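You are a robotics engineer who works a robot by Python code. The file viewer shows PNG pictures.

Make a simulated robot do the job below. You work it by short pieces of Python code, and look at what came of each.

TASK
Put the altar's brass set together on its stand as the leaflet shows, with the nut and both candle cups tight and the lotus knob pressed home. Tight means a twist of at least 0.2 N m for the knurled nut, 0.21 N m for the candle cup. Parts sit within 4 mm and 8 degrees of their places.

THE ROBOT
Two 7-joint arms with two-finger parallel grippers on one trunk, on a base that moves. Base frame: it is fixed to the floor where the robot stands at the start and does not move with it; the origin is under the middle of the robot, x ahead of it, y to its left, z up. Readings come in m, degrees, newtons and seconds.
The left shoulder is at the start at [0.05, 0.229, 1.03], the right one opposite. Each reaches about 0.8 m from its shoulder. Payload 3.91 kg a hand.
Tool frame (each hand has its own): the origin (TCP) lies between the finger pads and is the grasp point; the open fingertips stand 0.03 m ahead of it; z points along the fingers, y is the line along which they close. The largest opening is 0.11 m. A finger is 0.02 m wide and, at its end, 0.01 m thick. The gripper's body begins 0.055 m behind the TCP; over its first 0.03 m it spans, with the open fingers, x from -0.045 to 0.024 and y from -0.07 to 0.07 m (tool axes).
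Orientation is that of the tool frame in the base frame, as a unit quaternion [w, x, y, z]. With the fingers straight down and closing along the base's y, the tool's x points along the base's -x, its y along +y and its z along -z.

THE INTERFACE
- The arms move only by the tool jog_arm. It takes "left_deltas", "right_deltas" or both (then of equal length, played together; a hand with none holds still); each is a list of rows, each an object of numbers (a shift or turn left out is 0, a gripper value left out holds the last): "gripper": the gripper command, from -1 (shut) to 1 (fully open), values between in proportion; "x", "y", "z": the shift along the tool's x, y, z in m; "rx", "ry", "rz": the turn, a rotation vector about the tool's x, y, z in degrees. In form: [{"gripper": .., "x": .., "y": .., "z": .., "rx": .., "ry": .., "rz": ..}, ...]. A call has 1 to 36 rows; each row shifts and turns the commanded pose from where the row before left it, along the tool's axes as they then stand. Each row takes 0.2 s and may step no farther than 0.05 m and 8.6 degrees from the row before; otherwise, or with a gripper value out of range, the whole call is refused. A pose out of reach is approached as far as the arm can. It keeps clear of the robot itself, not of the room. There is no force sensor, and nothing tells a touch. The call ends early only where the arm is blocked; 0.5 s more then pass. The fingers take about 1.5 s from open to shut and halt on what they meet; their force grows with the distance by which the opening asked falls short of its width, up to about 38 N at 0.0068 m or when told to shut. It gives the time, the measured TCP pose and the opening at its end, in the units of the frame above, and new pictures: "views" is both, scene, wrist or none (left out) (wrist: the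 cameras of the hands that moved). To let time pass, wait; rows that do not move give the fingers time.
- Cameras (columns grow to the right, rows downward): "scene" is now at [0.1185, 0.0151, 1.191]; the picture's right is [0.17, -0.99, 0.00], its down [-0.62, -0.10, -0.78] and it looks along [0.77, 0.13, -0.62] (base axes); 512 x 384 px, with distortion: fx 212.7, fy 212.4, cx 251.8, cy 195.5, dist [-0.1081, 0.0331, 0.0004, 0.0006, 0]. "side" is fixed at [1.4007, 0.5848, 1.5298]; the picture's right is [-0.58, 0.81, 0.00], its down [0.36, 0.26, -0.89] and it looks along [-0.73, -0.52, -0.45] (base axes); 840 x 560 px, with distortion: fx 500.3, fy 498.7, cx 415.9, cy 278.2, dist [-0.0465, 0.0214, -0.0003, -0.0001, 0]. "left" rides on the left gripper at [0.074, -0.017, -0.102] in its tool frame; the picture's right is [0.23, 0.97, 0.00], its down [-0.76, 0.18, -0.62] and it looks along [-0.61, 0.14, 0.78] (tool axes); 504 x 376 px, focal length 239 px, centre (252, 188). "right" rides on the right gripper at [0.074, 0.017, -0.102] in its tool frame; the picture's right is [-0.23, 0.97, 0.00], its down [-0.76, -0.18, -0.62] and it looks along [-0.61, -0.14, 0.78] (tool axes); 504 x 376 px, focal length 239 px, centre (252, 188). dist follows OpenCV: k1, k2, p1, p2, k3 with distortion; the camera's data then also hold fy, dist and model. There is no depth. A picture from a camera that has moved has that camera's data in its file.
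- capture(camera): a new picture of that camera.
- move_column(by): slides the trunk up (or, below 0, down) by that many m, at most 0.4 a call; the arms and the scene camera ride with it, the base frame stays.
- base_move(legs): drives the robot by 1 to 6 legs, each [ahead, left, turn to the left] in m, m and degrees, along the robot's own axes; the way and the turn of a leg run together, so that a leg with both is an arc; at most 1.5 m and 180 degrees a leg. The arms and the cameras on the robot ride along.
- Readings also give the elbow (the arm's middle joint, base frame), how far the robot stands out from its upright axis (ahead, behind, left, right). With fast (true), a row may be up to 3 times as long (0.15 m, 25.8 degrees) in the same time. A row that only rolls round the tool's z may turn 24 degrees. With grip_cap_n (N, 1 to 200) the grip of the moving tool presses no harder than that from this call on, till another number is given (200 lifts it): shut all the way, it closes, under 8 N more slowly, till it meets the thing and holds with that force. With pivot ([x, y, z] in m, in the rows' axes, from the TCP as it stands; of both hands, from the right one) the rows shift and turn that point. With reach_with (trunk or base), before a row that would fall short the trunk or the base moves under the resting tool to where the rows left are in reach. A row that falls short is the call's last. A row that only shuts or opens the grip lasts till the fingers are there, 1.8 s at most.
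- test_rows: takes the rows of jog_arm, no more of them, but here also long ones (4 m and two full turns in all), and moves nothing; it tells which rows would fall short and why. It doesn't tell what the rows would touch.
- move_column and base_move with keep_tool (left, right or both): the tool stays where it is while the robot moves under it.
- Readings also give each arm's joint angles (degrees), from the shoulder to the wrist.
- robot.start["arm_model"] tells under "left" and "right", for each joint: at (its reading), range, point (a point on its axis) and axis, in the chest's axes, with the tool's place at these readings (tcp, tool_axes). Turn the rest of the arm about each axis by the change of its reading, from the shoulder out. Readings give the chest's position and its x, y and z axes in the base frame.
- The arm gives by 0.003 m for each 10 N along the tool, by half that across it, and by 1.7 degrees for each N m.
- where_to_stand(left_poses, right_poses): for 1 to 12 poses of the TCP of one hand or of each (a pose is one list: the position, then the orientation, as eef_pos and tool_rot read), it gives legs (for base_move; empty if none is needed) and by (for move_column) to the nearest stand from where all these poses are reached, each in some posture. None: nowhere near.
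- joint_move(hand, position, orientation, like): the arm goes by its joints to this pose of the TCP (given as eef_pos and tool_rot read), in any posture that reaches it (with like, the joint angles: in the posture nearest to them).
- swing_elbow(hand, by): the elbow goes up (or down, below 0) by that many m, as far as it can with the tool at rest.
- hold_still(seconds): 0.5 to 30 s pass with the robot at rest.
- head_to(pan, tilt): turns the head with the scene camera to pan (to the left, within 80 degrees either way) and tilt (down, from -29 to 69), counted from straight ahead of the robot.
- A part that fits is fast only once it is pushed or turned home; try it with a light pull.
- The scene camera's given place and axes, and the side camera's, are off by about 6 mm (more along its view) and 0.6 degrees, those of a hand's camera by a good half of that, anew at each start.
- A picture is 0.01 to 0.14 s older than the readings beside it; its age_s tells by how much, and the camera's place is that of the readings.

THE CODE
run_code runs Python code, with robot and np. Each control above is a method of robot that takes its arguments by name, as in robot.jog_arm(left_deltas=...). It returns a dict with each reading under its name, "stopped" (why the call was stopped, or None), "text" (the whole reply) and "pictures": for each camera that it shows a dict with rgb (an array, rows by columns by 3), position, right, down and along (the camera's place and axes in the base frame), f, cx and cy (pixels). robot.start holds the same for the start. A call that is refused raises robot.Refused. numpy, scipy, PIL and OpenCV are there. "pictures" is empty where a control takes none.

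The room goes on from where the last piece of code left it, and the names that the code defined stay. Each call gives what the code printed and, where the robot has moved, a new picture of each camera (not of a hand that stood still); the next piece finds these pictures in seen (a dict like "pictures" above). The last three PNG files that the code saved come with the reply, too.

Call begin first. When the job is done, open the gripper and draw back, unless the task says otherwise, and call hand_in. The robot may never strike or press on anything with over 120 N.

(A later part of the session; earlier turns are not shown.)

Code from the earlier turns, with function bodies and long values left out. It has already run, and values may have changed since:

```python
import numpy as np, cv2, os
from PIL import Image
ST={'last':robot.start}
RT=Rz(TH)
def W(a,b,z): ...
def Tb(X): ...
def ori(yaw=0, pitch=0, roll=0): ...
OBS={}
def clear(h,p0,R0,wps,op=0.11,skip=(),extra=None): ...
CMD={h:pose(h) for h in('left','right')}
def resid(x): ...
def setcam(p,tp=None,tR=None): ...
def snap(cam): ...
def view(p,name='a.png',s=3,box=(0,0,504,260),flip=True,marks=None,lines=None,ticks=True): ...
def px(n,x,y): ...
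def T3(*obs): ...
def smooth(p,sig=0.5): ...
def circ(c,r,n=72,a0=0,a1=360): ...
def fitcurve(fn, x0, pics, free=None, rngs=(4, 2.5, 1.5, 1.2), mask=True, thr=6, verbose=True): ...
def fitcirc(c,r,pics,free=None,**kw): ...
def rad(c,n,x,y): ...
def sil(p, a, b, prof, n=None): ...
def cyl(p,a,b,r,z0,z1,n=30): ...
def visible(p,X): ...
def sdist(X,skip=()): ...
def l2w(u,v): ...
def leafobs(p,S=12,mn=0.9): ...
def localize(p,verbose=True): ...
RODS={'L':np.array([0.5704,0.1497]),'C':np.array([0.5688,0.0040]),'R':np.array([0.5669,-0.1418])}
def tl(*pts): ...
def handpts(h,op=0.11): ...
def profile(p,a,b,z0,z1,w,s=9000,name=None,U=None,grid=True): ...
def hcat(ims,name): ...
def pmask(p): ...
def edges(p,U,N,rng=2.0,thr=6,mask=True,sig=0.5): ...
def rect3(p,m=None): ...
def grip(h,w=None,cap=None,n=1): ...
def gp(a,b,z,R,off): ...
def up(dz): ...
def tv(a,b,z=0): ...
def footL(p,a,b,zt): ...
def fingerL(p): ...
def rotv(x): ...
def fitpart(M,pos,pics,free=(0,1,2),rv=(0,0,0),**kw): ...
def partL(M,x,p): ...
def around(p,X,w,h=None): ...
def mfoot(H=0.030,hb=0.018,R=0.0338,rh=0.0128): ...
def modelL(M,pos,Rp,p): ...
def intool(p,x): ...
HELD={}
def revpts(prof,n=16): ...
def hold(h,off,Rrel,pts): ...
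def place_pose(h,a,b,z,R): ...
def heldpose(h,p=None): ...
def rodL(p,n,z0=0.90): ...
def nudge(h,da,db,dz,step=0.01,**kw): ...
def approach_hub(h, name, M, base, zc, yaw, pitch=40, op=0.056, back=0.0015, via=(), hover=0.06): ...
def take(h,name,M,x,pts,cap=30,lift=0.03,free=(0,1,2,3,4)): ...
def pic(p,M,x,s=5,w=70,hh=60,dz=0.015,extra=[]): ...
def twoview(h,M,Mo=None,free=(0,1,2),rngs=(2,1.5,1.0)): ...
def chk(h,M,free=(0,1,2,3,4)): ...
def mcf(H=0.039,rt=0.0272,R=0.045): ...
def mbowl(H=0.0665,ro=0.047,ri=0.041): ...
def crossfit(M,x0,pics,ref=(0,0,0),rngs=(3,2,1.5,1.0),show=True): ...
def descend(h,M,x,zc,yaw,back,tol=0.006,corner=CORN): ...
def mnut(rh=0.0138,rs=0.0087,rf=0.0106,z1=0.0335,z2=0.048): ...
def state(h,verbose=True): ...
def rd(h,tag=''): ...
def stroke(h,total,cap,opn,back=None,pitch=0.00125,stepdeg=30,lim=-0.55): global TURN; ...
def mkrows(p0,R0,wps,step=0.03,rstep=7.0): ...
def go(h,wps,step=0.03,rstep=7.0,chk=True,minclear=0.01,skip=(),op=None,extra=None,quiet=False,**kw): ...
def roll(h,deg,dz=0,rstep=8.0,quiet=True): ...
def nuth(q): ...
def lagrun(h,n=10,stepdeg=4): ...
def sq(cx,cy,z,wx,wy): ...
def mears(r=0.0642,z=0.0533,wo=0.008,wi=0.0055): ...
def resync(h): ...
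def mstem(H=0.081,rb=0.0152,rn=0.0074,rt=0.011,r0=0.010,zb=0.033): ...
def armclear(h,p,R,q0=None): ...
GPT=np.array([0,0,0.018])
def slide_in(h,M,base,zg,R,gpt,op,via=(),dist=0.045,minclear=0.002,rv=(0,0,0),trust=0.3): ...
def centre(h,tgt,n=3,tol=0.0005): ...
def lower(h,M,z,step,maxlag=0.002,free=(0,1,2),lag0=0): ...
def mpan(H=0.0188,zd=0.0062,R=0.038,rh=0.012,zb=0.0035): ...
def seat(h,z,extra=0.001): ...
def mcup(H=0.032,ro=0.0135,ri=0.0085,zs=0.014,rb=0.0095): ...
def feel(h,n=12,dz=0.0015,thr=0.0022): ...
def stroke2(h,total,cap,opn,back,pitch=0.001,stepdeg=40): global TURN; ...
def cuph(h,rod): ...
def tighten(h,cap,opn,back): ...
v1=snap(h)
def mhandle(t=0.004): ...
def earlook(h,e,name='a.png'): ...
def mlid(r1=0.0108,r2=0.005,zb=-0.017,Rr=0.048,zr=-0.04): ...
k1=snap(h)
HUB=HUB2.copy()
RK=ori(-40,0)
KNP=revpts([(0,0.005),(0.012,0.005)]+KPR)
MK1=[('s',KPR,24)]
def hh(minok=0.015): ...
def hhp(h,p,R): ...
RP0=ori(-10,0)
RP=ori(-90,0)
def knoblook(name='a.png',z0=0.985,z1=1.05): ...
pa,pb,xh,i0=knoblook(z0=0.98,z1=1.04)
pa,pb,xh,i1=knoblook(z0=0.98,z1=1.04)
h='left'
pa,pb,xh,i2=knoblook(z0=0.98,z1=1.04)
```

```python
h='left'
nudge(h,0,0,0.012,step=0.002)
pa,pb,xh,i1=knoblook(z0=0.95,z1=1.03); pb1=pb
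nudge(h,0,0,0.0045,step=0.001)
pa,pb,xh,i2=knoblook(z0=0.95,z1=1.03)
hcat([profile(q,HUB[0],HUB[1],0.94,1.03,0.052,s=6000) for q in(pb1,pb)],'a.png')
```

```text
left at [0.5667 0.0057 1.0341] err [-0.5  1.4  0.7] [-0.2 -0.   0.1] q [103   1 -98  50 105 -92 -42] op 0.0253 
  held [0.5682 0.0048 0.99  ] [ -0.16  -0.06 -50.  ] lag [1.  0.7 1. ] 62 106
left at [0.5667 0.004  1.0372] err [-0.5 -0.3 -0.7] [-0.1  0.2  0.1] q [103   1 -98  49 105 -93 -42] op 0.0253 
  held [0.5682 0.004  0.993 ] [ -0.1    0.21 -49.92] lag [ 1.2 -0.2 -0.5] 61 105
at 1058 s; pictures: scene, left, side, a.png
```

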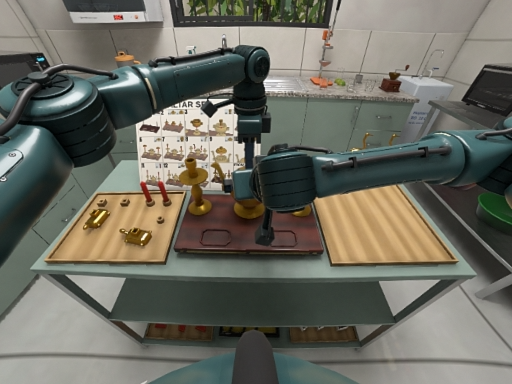

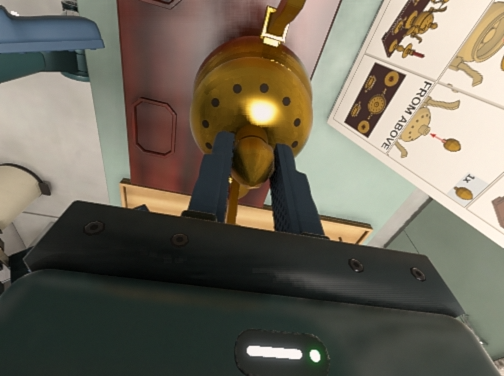

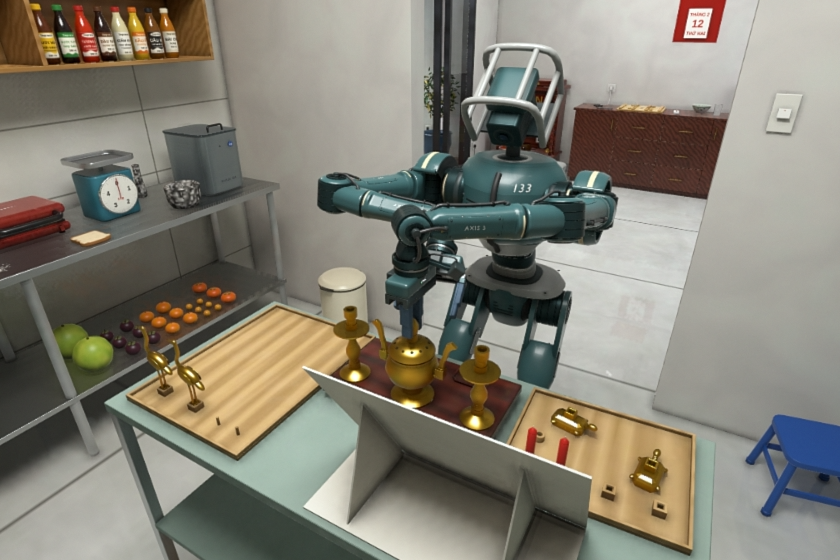

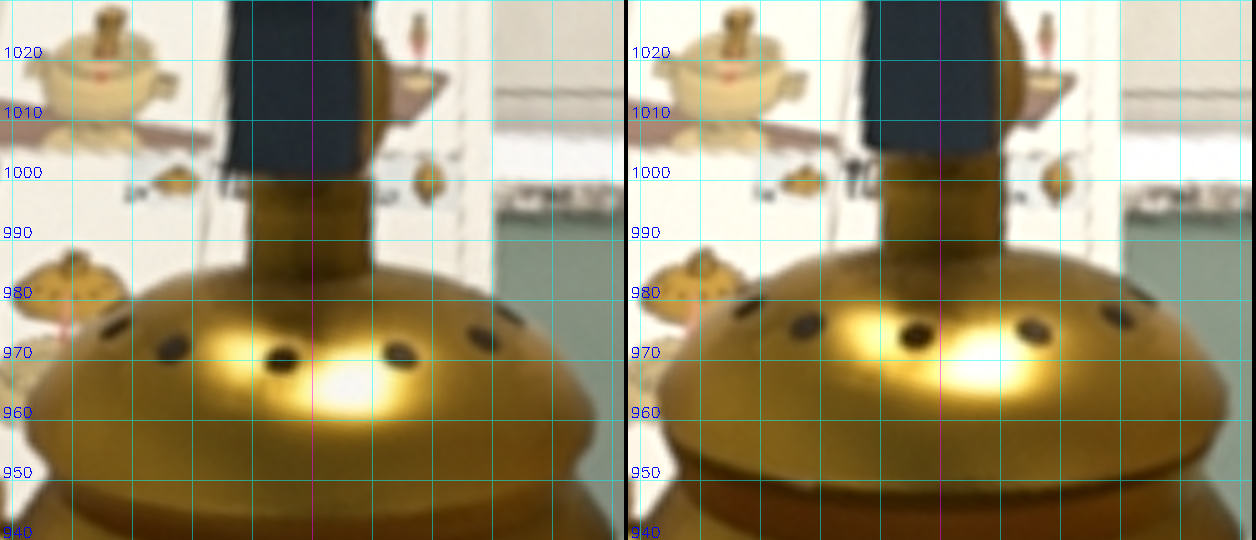

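```python
h='left'
nudge(h,0,0,-0.004,step=0.001); state(h)
nudge(h,0,0,-0.006,step=0.0015); state(h)
nudge(h,0,0,0.006,step=0.0015); state(h)
grip(h,0.044); nudge(h,0,0,0.05,step=0.01)
OBS['knobC']=(HUB[0],HUB[1],0.014,0.99,1.038)
pb=snap('right'); localize(pb)
Image.fromarray(profile(pb,HUB[0],HUB[1],0.93,1.045,0.07,s=7000)).save('a.png')
```

```text
left at [0.5672 0.0043 1.0341] err [0.1 0.1 0.2] [0.  0.1 0.1] q [103   1 -98  49 105 -93 -42] op 0.0253 
  held [0.5682 0.0045 0.9903] lag [1.2 0.3 0.7] rot lag [-0.08  0.1   0.09] loc 61
left at [0.567  0.0041 1.0338] err [-0.2 -0.1  5.9] [-0.2 -0.2  0.1] q [103   1 -98  50 105 -92 -42] op 0.0253 
  held [0.5683 0.0043 0.99  ] lag [1.  0.3 6.5] rot lag [-0.21 -0.26  0.11] loc 61
left at [0.567  0.0041 1.0338] err [-0.2 -0.1 -0.1] [-0.2 -0.2  0.1] q [103   1 -98  50 104 -92 -42] op 0.0253 
  held [0.5681 0.0044 0.9899] lag [0.8 0.3 0.4] rot lag [-0.17 -0.22  0.09] loc 61
left opening 0.0443
left at [0.5663 0.0062 1.0832] err [-0.9  2.  -0.7] [-0.2 -0.2  0.1] q [106   0 -95  45 105 -98 -44] op 0.0443 
  loc 403 n 111 d mm [-0.72 -0.32 -0.19] deg [0.03 0.03 0.04] sd [0.13 0.1  0.18] res 0.05 true-cmd [-1.33  1.21  1.45]
at 1064 s; pictures: scene, left, side, a.png
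```

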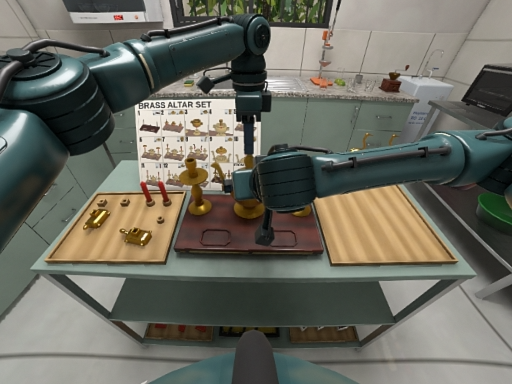

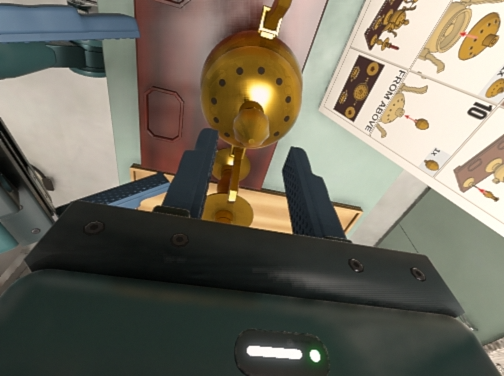

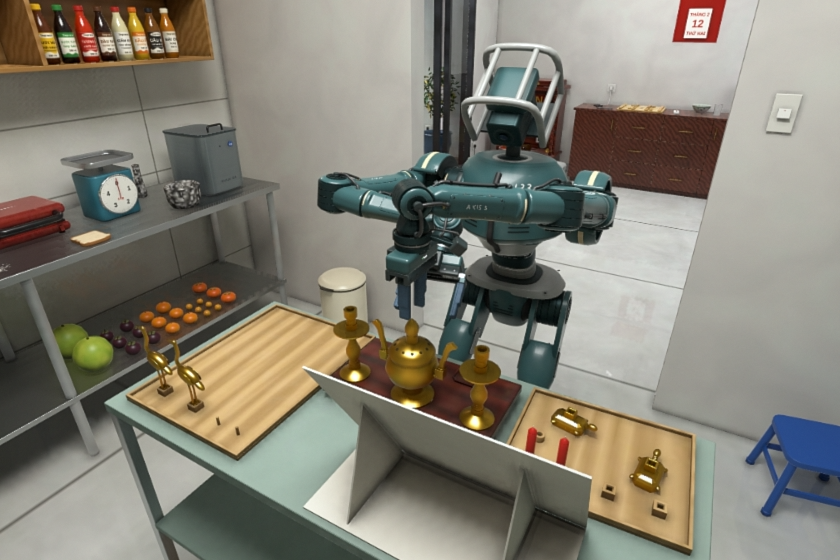

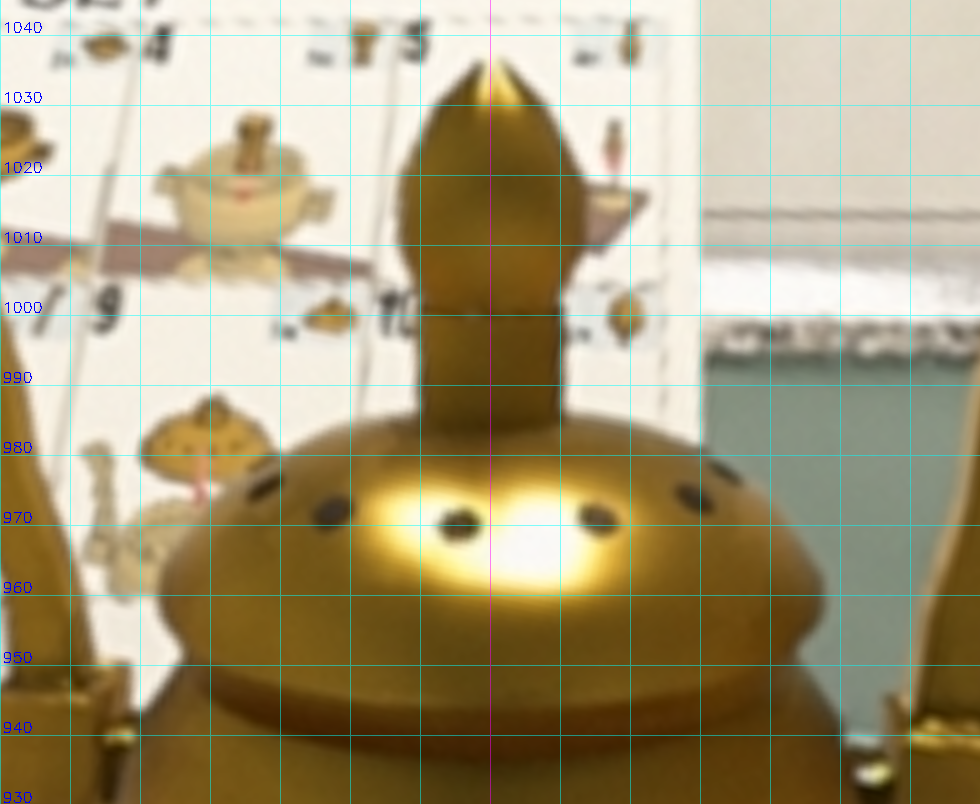

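```python
print(Tb(pb['position']))
go('right',[(W(0.478,-0.012,0.995),ori(10,52))],minclear=0.008)
pb=snap('right'); localize(pb); print(Tb(pb['position']))
Image.fromarray(profile(pb,HUB[0],HUB[1],0.98,1.045,0.03,s=13000,grid=False)).save('a.png')
```

```text
[ 0.3432 -0.0203  1.0282]
right at [ 0.4771 -0.0105  0.9979] err [-0.9  1.4  2.9] [-0.1 -0.   0.3] q [ 94  24 -99 120  37 -81  94] op 0.1096 (0.0361, 'lidC_b', 1.0)
  loc 404 n 101 d mm [ 0.6  -0.95 -0.93] deg [ 0.04 -0.   -0.01] sd [0.13 0.11 0.18] res 0.06 true-cmd [-0.26  0.5   1.97]
[ 0.3522 -0.0178  0.9987]
at 1065 s; pictures: scene, right, side, a.png
```

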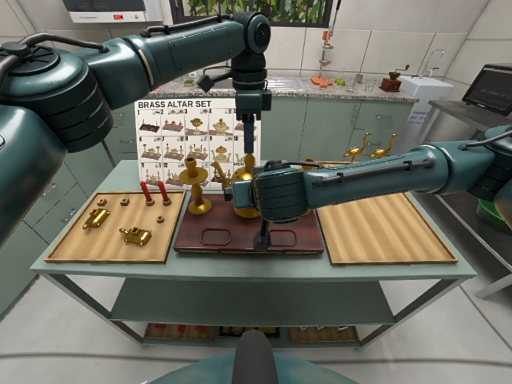

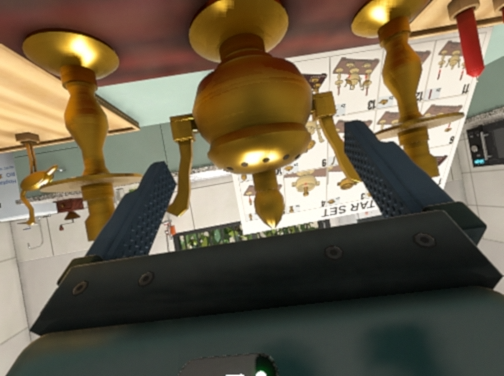

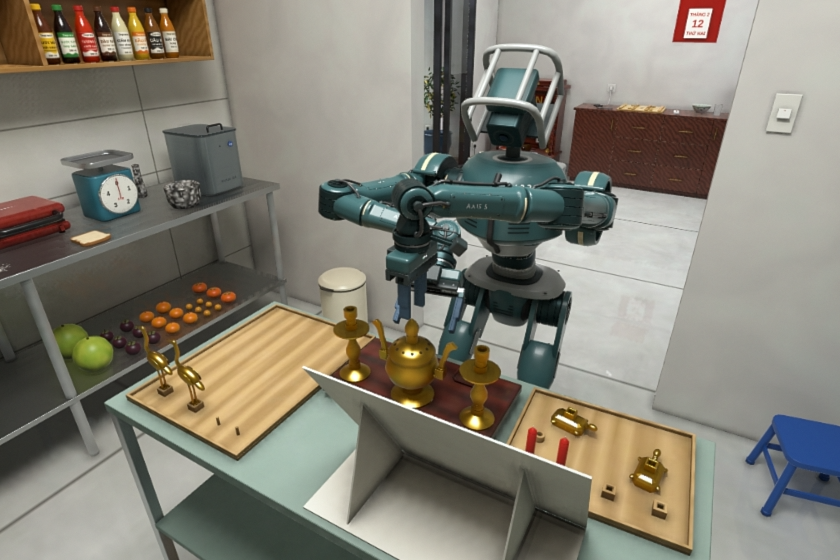

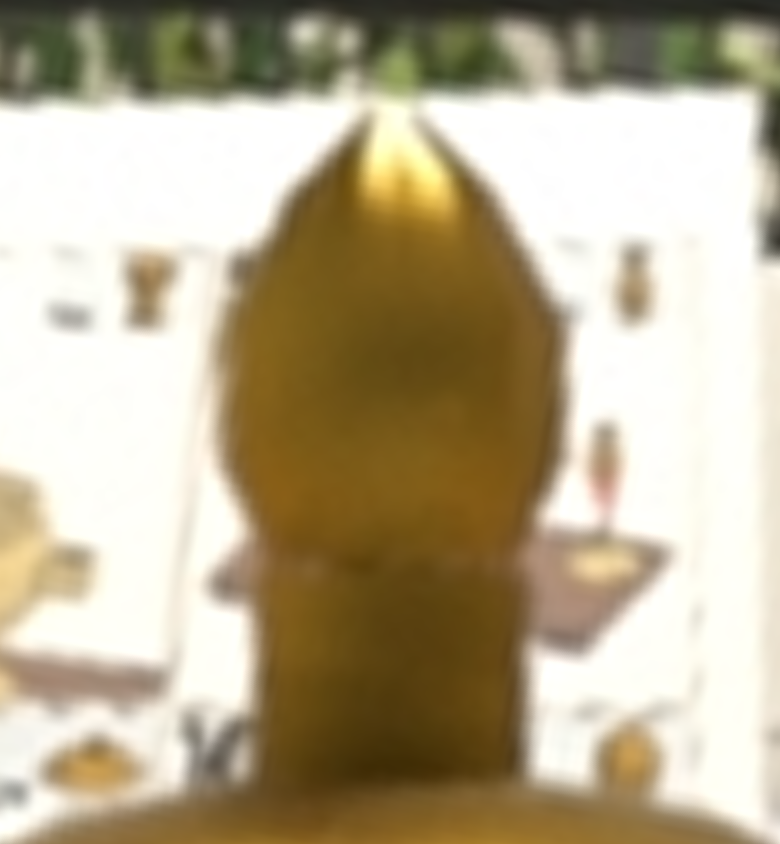

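```python
C1=np.array([0.6117,0.3232,0.827]); C2=np.array([0.6124,0.2687,0.827])
h='left'
for nm,C in(('cand1',C1),('cand2',C2)):
    for yw in(0,-15,-25):
        R=ori(yw,42); G=gp(C[0],C[1],0.895,R,GPT)
        print(nm,yw,clear(h,G-R[:,2]*0.045,R,[(G,R)],0.032,skip=(nm,)),armclear(h,G,R))
for rod,yws in(('R',(-35,-50)),('L',(0,-20,-45))):
  for yw in yws:
    R=ori(yw,42); G=gp(*RODS[rod],1.066,R,GPT); print(rod,yw,clear(h,G+up(0.04),R,[(G,R)],0.032),armclear(h,G,R),armclear(h,G+up(0.05),R)[:2])
R=ori(55,52); G=W(0.51,-0.225,1.035); print(armclear('right',G,R),clear('right',G,R,[(G,R)]))
```

```text
cand1 0 (0.0127, 'cand2', 1.0) (array([ 73,  58, -83,  94,  50, -51,  49]), np.float64(0.0), [(np.float64(0.227), 'table'), (np.float64(0.125), 'panL_d')])
cand1 -15 (0.0158, 'cand2', 1.0) (array([ 79,  61, -91,  91,  69, -39,  24]), np.float64(0.0), [(np.float64(0.247), 'table'), (np.float64(0.131), 'turB')])
cand1 -25 (0.0157, 'cand2', 1.0) (array([ 85,  61, -99,  86,  88, -34,   1]), np.float64(0.0), [(np.float64(0.259), 'table'), (np.float64(0.131), 'cand1')])
cand2 0 (0.0105, 'panL_d', 1.0) (array([ 73,  52, -83,  96,  45, -57,  56]), np.float64(0.0), [(np.float64(0.209), 'table'), (np.float64(0.086), 'panL_d')])
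cand2 -15 (0.0106, 'cand1', 0.8) (array([ 75,  56, -85,  94,  59, -46,  33]), np.float64(0.0), [(np.float64(0.222), 'table'), (np.float64(0.108), 'panL_d')])
cand2 -25 (0.0073, 'cand1', 1.0) (array([ 80,  57, -92,  90,  74, -38,  15]), np.float64(0.0), [(np.float64(0.238), 'table'), (np.float64(0.121), 'cand1')])
R -35 (0.0335, 'cupR', 1.0) (array([ 98,   2, -85,  76,  68, -65,  44]), np.float64(0.0), [(np.float64(0.204), 'cupL'), (np.float64(0.157), 'knobC')]) (array([106,   1, -87,  72,  77, -65,  42]), np.float64(0.0))
R -50 (0.0335, 'cupR', 1.0) (array([ 99,   5, -87,  74,  82, -56,  23]), np.float64(0.0), [(np.float64(0.213), 'cupL'), (np.float64(0.145), 'knobC')]) (array([106,   4, -88,  70,  90, -58,  21]), np.float64(0.0))
L 0 (0.0335, 'cupL', 1.0) (array([100,  40, -87, 106,  61, -80,  67]), np.float64(0.0), [(np.float64(0.287), 'turB'), (np.float64(0.184), 'cupL')]) (array([108,  39, -88, 102,  68, -81,  65]), np.float64(0.0))
L -20 (0.0335, 'cupL', 1.0) (array([ 96,  47, -83, 105,  70, -68,  42]), np.float64(0.0), [(np.float64(0.281), 'table'), (np.float64(0.184), 'cupL')]) (array([104,  46, -84, 102,  77, -70,  40]), np.float64(0.0))
L -45 (0.0335, 'cupL', 1.0) (array([101,  50, -89,  97,  96, -56,   3]), np.float64(0.0), [(np.float64(0.298), 'table'), (np.float64(0.184), 'cupL')]) (array([106,  49, -88,  94, 100, -61,   2]), np.float64(0.0))
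(array([ 76,  69, -71, 107, 106, -48, -24]), np.float64(0.0), [(np.float64(0.271), 'table'), (np.float64(0.217), 'cupR')]) (0.0725, 'panR_d', 0.0)
at 1065 s; pictures: none, as the robot has not moved
```

```python
go('right',[(W(0.45,-0.08,1.03),ori(15,52)),(W(0.47,-0.20,1.04),ori(40,52)),(W(0.515,-0.22,1.04),ori(55,52))],minclear=0.01)
h='left'; RC1=ori(-12,42)
G=gp(C1[0],C1[1],0.893,RC1,GPT)
go(h,[(W(0.55,0.12,1.11),ori(-60,15)),(W(0.55,0.30,1.06),ori(-20,38)),(G-RC1[:,2]*0.06+up(0.02),RC1)],minclear=0.01)
grip(h,0.034)
go(h,[(G-RC1[:,2]*0.045,RC1,0.012)],minclear=0.006)
c1=snap(h); localize(c1)
Image.fromarray(profile(c1,C1[0],C1[1],0.815,0.93,0.025,s=8000)).save('a.png')
```

```text
right at [ 0.5142 -0.22    1.0398] err [-0.8  0.  -0.2] [-0.1 -0.1  0.1] q [ 98  68 -97 106 114 -41 -27] op 0.1096 (0.0361, 'lidC_b', 0.0)
left at [0.5594 0.3349 0.9706] err [-1.2  0.9 -0.3] [-0.1  0.2 -0.3] q [  98   69 -104  103   71  -45   31] op 0.0443 (0.0176, 'knobC', 0.0)
left opening 0.0343
left at [0.5702 0.3318 0.9383] err [-0.2 -0.2 -1.5] [-0.2  0.2 -0.4] q [  94   66 -104  100   68  -41   33] op 0.0343 (0.0158, 'cand1', 1.0)
  loc 405 n 107 d mm [0.22 0.18 0.44] deg [ 0.16 -0.02  0.11] sd [0.13 0.06 0.1 ] res 0.04 true-cmd [ 0.01 -0.03 -1.1 ]
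at 1073 s; pictures: scene, right, left, side, a.png
```

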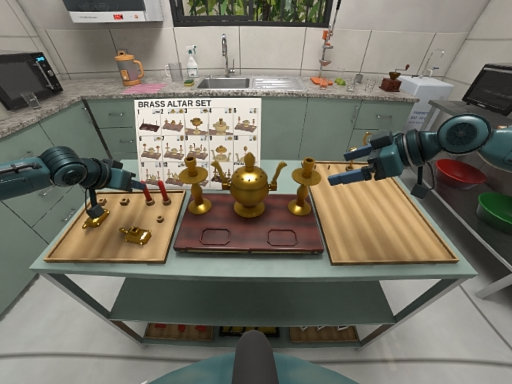

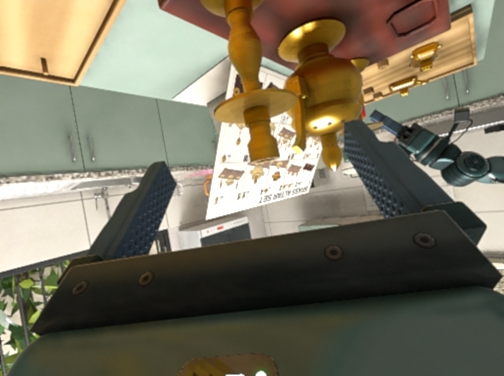

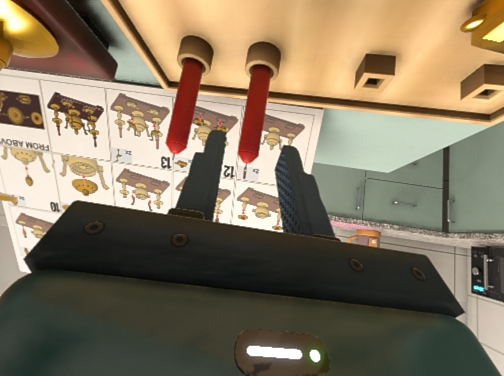

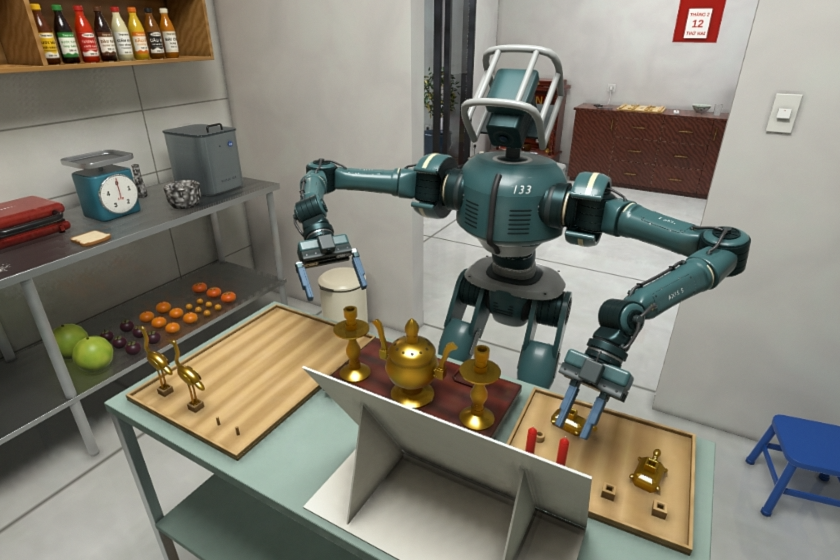

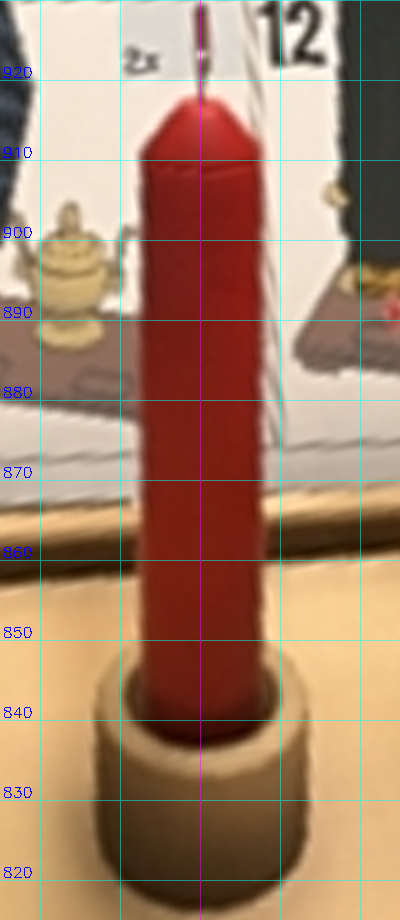

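```python
h='left'
MCD=[('s',[(0.018,0.0076),(0.082,0.0076)],20),('s',[(0.0845,0.007),(0.0895,0.0028)],6)]
MCH=MCD+[('c',0,0.0132,70),('c',0.015,0.0132,60)]
x=fitpart(MCH,C1,[c1,v1],free=(0,1))
x2=fitpart(MCH,C2,[c1,v1,k1],free=(0,1)); C2=x2[:3].copy()
d=x[:3]+up(0.066)-Tb(c1['T'][0]+c1['T'][1]@(GPT+[0,0,0.045])); print(d)
nudge(h,*d,quiet=True); go(h,[(CMD[h][0]+RC1[:,2]*0.045,RC1)],step=0.006,minclear=0.003)
p=snap(h); localize(p); o=intool(p,x[:3])[0]; print('in tool',o)
grip(h,None,cap=14)
for k in('cand1','cand1_w'): OBS.pop(k)
OBS['cholder1']=(C1[0],C1[1],0.0135,0.8,0.843)
nudge(h,0,0,0.008,step=0.002); nudge(h,0,0,0.032,step=0.006)
CDP=revpts([(0,0.0076),(0.083,0.0076),(0.095,0.001)])
o[1]=0; hold(h,o,RC1.T@RT,CDP)
p=snap(h); localize(p); xh=heldpose(h,p); print(xh)
hcat([pic(p,MCD+[('c',0,0.0076,80)],xh,s=5,w=50,hh=90,dz=0.04),profile(p,xh[0],xh[1],0.85,0.97,0.025,s=7500)],'a.png')
```

```text
part [0.6124 0.3229 0.827 ] rot deg [0. 0. 0.]
  part [0.6137 0.268  0.827 ] rot deg [0. 0. 0.]
[ 0.0009 -0.0002  0.0012]
left at [0.5997 0.3259 0.9083] err [-1.1  0.3  0.7] [-0.1  0.2 -0.3] q [  89   60 -104   92   67  -37   33] op 0.0343 (0.0093, 'cand1', 1.0)
  loc 406 n 55 d mm [ 0.31 -0.43 -0.5 ] deg [ 0.05 -0.01  0.06] sd [0.26 0.08 0.15] res 0.04 true-cmd [-0.76 -0.15  0.24]
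in tool [0.0445 0.0001 0.0686]
left opening 0.0151
left at [0.6001 0.3258 0.9143] err [-0.7  0.3 -1.3] [0.  0.  0.1] q [  90   60 -104   92   67  -38   33] op 0.0151 
left at [0.6003 0.3252 0.9472] err [-0.5 -0.4 -0.4] [0.  0.  0.1] q [  93   61 -103   93   70  -41   31] op 0.0151 
  loc 407 n 117 d mm [-0.13  0.11 -0.08] deg [0.   0.07 0.05] sd [0.09 0.05 0.08] res 0.04 true-cmd [-0.6  -0.25 -0.44]
[0.6126 0.3227 0.8663 0.0007 0.0014 0.0024]
at 1080 s; pictures: scene, left, side, a.png
```

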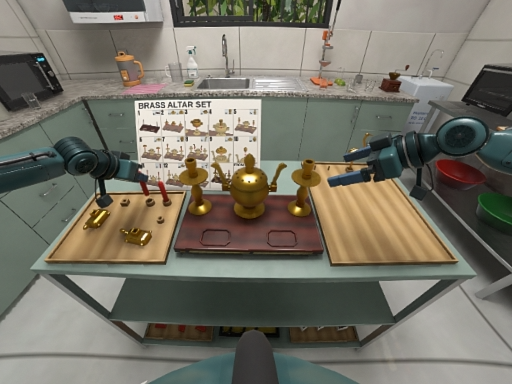

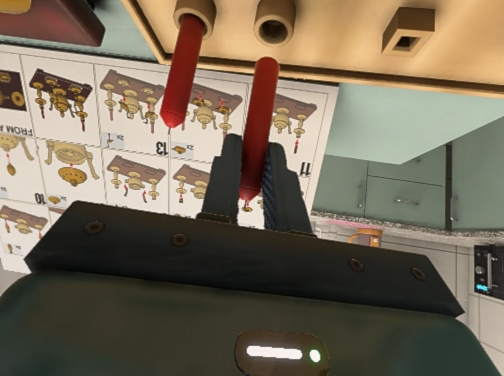

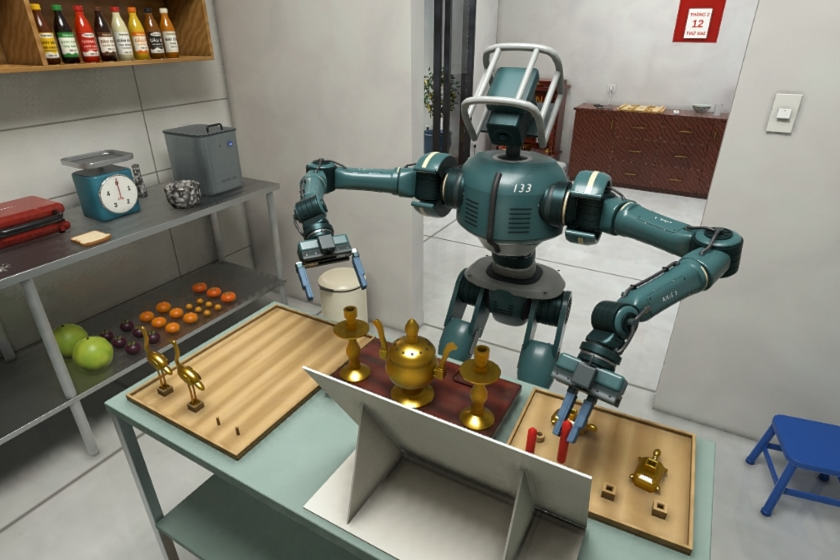

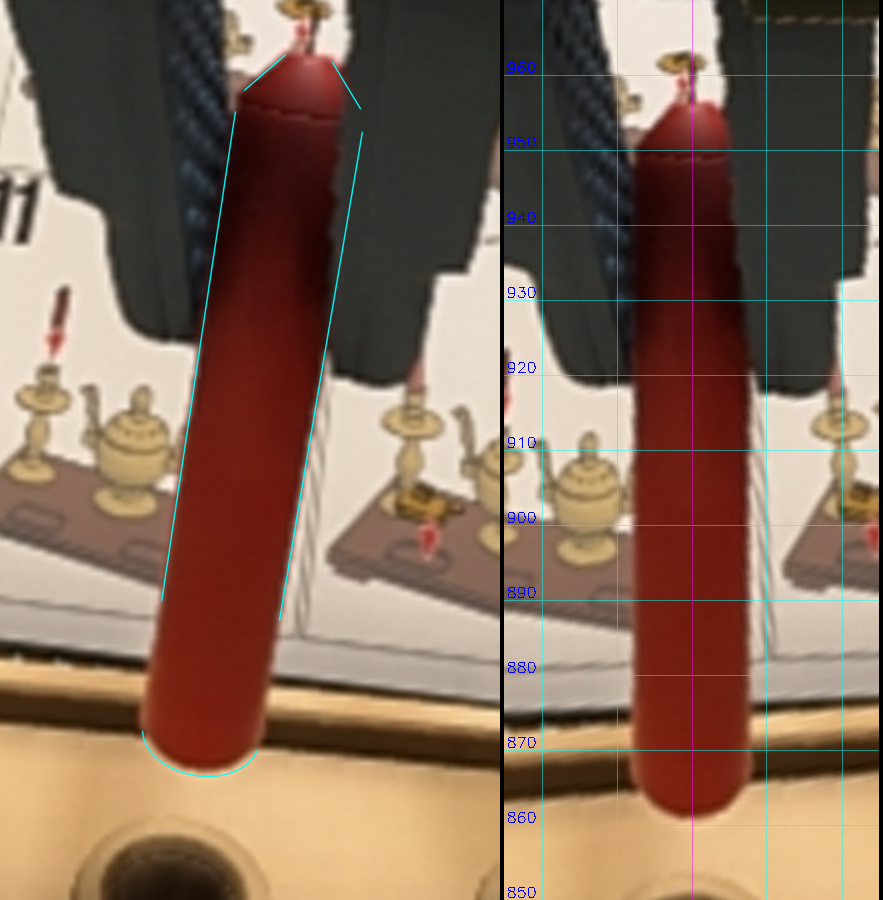

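```python
h='left'; RP=ori(-40,42); Rm=ori(-25,42)
CUP={'R':np.array([0.5666,-0.1420,1.016]),'L':np.array([0.5704,0.1497,1.016])}
c=CUP['R']
G=place_pose(h,c[0],c[1],1.024,RP); print(hhp(h,G,RP),hhp(h,G-up(0.03),RP))
go(h,[(place_pose(h,0.60,0.32,1.0,RC1),RC1),(place_pose(h,0.57,0.27,1.055,RC1),RC1),(place_pose(h,0.55,0.0,1.06,Rm),Rm),(place_pose(h,c[0],c[1],1.05,RP),RP),(G,RP,0.01)],extra=HELD[h]['ex'],minclear=0.006)
MCB=[('s',[(0.002,0.0076),(0.045,0.0076)],20),('c',0,0.0076,70)]
def candlook(rod,name='a.png'):
    c=CUP[rod]
    pa=snap('left'); localize(pa,False); pb=snap('right'); localize(pb,False); xh=heldpose('left',pa); lag=RT.T@(pa['T'][0]-pa['cmd'][0])
    print('  held',xh[:3],np.round(np.degrees(xh[3:]),2),'lag',np.round(lag*1000,1),pa.get('loc'),pb.get('loc'))
    hcat([profile(q,c[0],c[1],0.985,1.075,0.025,s=9500) for q in(pa,pb)],name)
    return pa,pb,xh
pa,pb,xh=candlook('R')
x=fitpart(MCB,xh[:3],[pa,pb],free=(0,1,2,3,4),rv=xh[3:],rngs=(2,1.5,1))
MKs=[('s',[(0.018,0.0139),(0.031,0.0139)],10),('c',0.033,0.0139,180)]
xc=fitpart(MKs,c-up(0.033),[pa,pb],rngs=(2,1.5,1))
```

```text
0.05 0.044
left at [ 0.5577 -0.1324  1.1047] err [ 1.   1.4 -0. ] [-0.   0.1  0.1] q [106   3 -92  75  81 -58  38] op 0.0151 (0.007, 'cupR', 5.0)
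  held [ 0.5675 -0.1405  1.0246] [ -0.08   0.02 -27.89] lag [0.9 1.6 0.6] 20 84
  part [ 0.567  -0.1401  1.0253] rot deg [ -0.27  -0.47 -27.89]
  part [ 0.568  -0.1422  0.9834] rot deg [0. 0. 0.]
at 1085 s; pictures: scene, left, side, a.png
```

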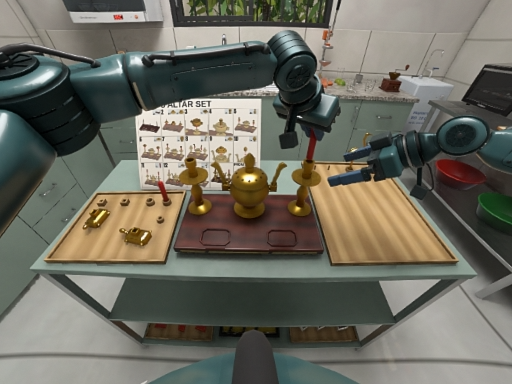

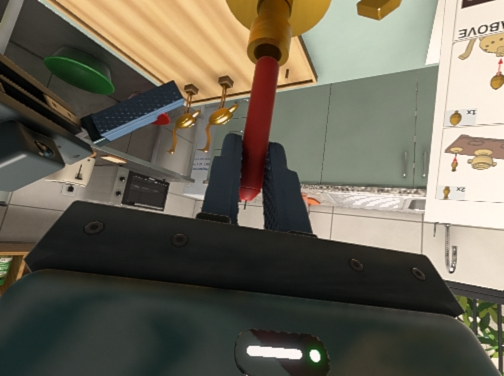

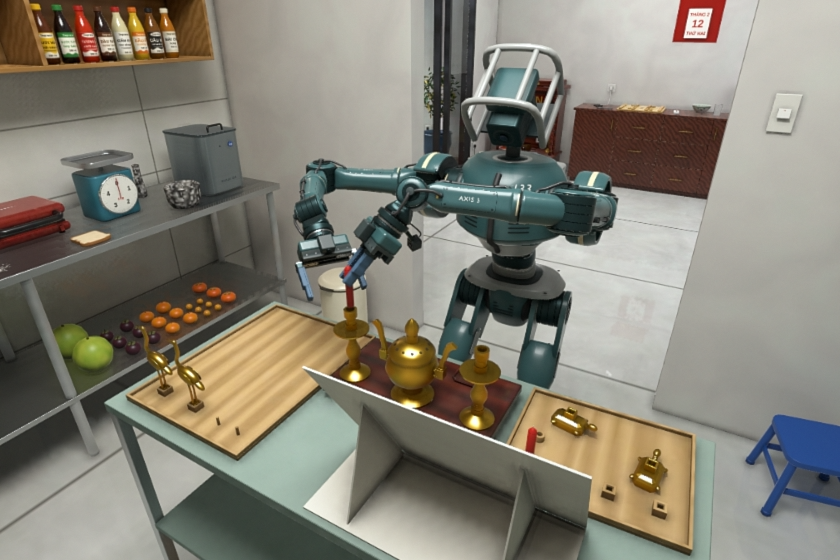

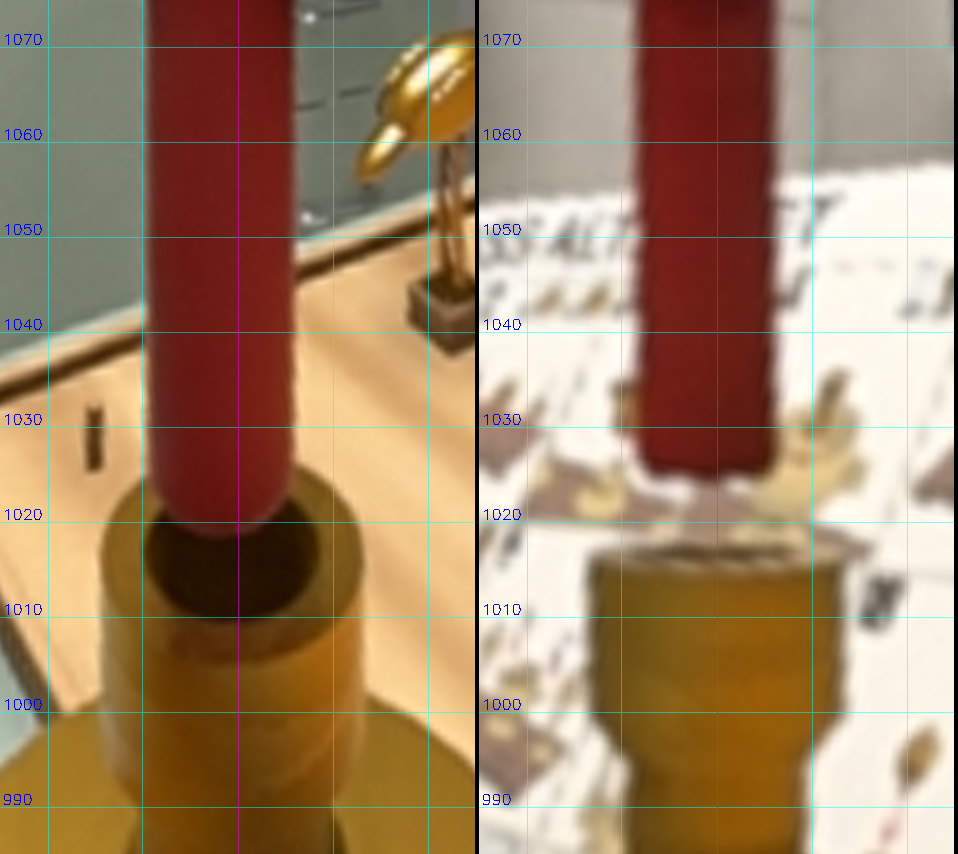

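```python
h='left'
tg=np.array([0.5677,-0.1420])
nudge(h,0.0002,-0.0015,-0.005,step=0.003); centre(h,tg)
pa,pb,xh=candlook('R','a.png')
feel(h,n=18,dz=0.0015,thr=0.0022)
pa,pb,xh=candlook('R','b.png')
```

```text
left at [ 0.5561 -0.1336  1.1022] err [-0.9  1.7  2.5] [ 0.  -0.1  0.1] q [106   3 -92  75  80 -58  39] op 0.0151 
  held [ 0.5665 -0.142   1.0205] lag [-0.4  1.5  1.5] rot lag [ 0.02 -0.06  0.11] loc 20
  held [ 0.5685 -0.1426  1.0196] lag [0.5 1.  0.6] rot lag [-0.02  0.02  0.13] loc 19
  held [ 0.5678 -0.1419  1.0191] lag [0.5 1.1 0.1] rot lag [ 0.03 -0.02  0.15] loc 20
  held [ 0.5678 -0.1419  1.019 ] [  0.01  -0.03 -27.86] lag [0.5 1.1 0. ] 19 76
  feel [(1018.5, 0.9), (1017.2, 1.1), (1015.2, 0.6), (1014.0, 0.9), (1012.9, 1.2), (1010.6, 0.4), (1009.4, 0.7), (1007.1, -0.1), (1006.2, 0.5), (1004.9, 0.7), (1003.6, 0.9), (1002.0, 0.8), (1000.9, 1.1), (1001.1, 2.8)] xy [ 0.5677 -0.1419] rot lag [-0.11 -0.33  0.18]
  held [ 0.5677 -0.1419  1.0011] [ -0.13  -0.34 -27.83] lag [0.1 1.2 2.8] 21 81
at 1094 s; pictures: scene, left, side, a.png, b.png
```

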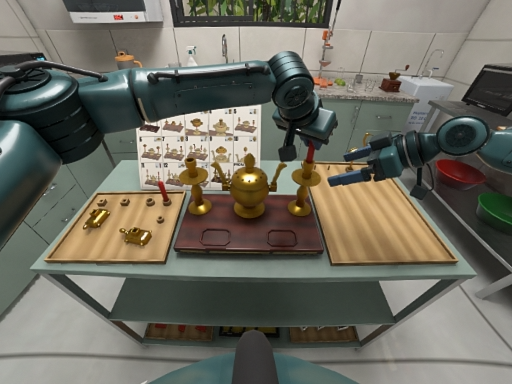

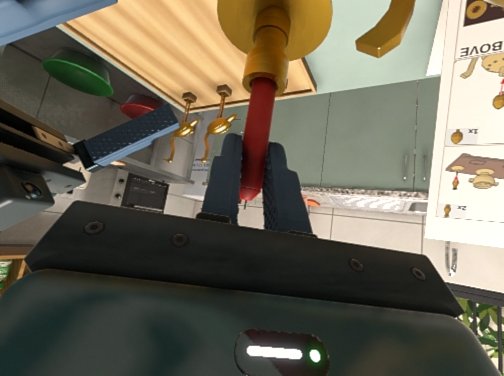

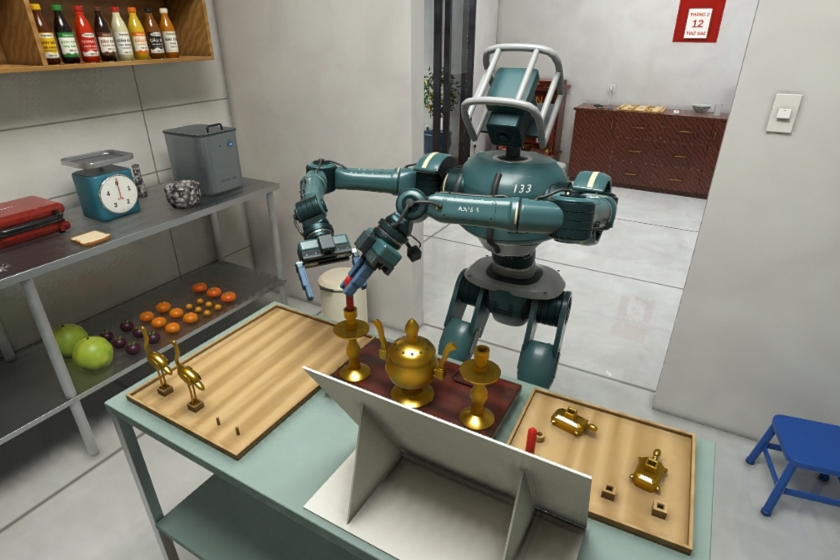

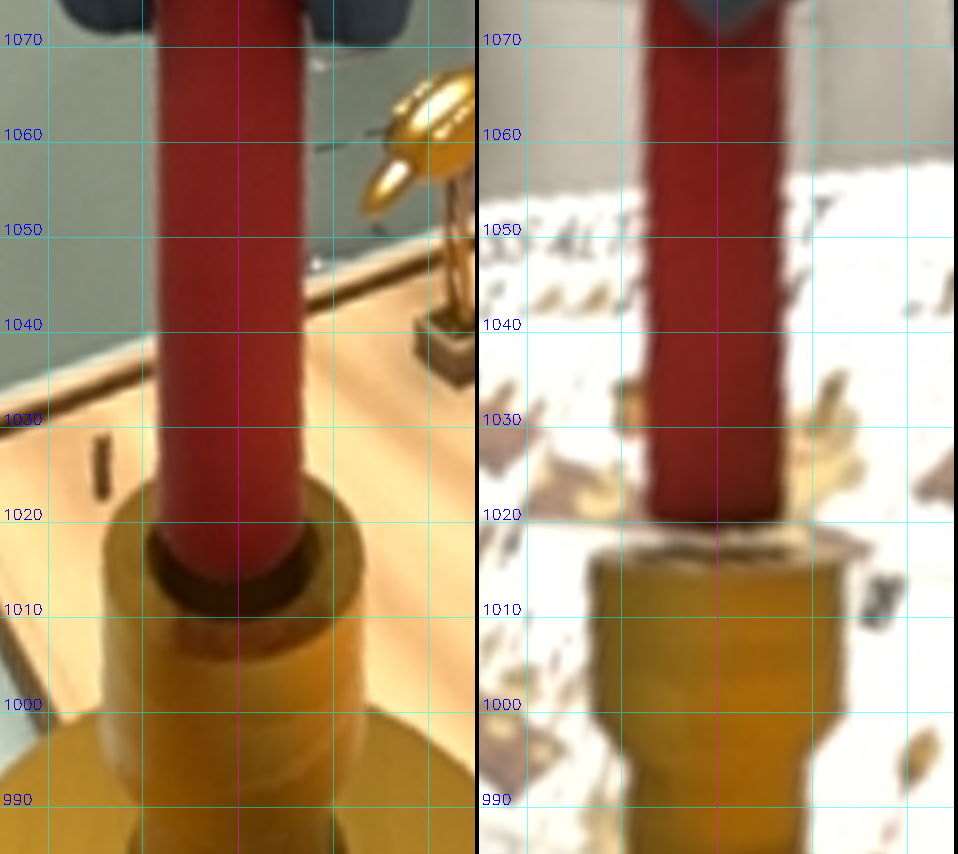

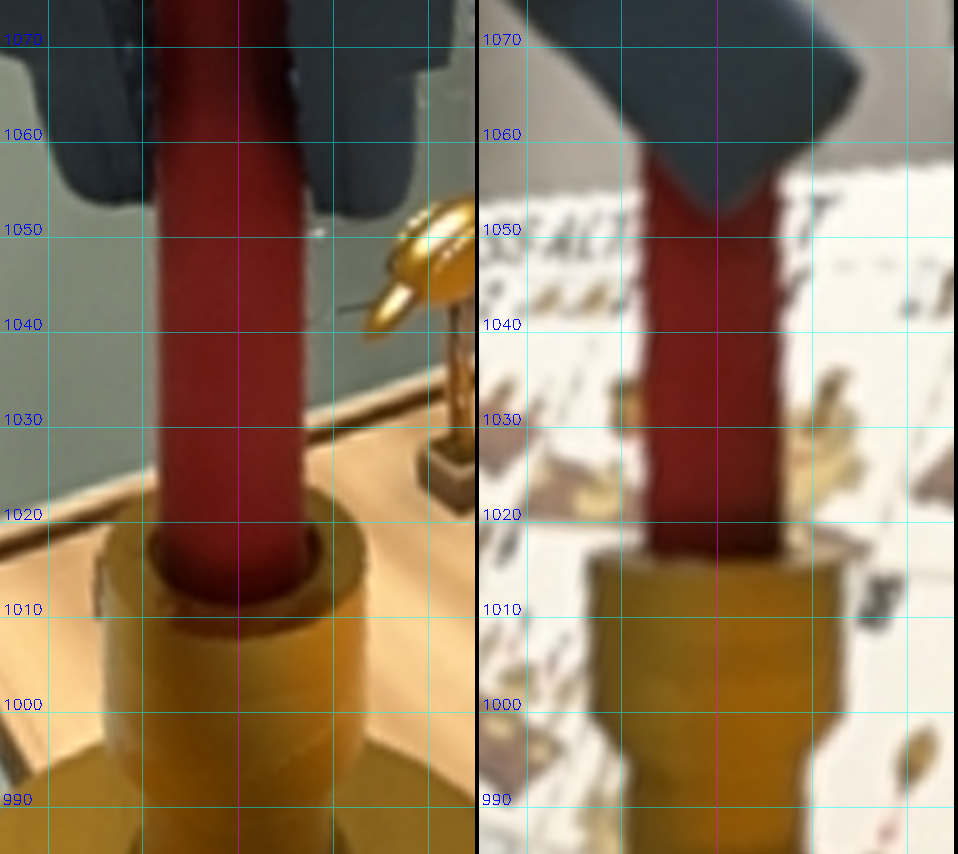

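```python
h='left'
nudge(h,0,0,0.0015,step=0.0015); grip(h,0.034)
go(h,[(CMD[h][0]-CMD[h][1][:,2]*0.06,CMD[h][1])],step=0.01,minclear=None)
OBS['candR']=(*CUP['R'][:2],0.009,1.0,1.097)
pa=snap('left'); localize(pa,False); pb=snap('right'); localize(pb,False)
hcat([profile(q,*CUP['R'][:2],0.99,1.10,0.025,s=7500) for q in(pa,pb)],'a.png')
RC2=ori(-8,42); G=gp(C2[0],C2[1],0.893,RC2,GPT)
go(h,[(W(0.52,0.05,1.13),ori(-25,42)),(W(0.53,0.27,1.08),RC2),(G-RC2[:,2]*0.07+up(0.02)+tv(0,0.008,0),RC2),(G-RC2[:,2]*0.045,RC2,0.012)],minclear=0.006)
c1=snap(h); localize(c1)
x=fitpart(MCH,C2,[c1,v1],free=(0,1))
Image.fromarray(pic(c1,MCH,x,s=5,w=50,hh=80,dz=0.045)).save('b.png')
```

```text
left at [ 0.5569 -0.1348  1.0817] err [-0.4 -0.2  1.2] [-0.1 -0.3  0.1] q [104   4 -93  76  78 -57  40] op 0.0151 
left opening 0.0339
left at [ 0.5259 -0.1093  1.1265] err [-0.7 -0.5  1.4] [-0.1  0.1  0. ] q [108  10 -90  86  81 -62  43] op 0.0339 
left at [0.5708 0.2732 0.9401] err [-1.2 -0.8  0.3] [ 0.1  0.3 -0.2] q [  94   59 -105  104   56  -47   53] op 0.0339 (0.0145, 'cand2', 4.0)
  loc 434 n 85 d mm [ 0.53 -0.12  0.06] deg [ 0.12 -0.01  0.05] sd [0.09 0.1  0.1 ] res 0.05 true-cmd [-0.62 -0.88  0.33]
  part [0.6137 0.268  0.827 ] rot deg [0. 0. 0.]
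at 1102 s; pictures: scene, left, side, a.png, b.png
```

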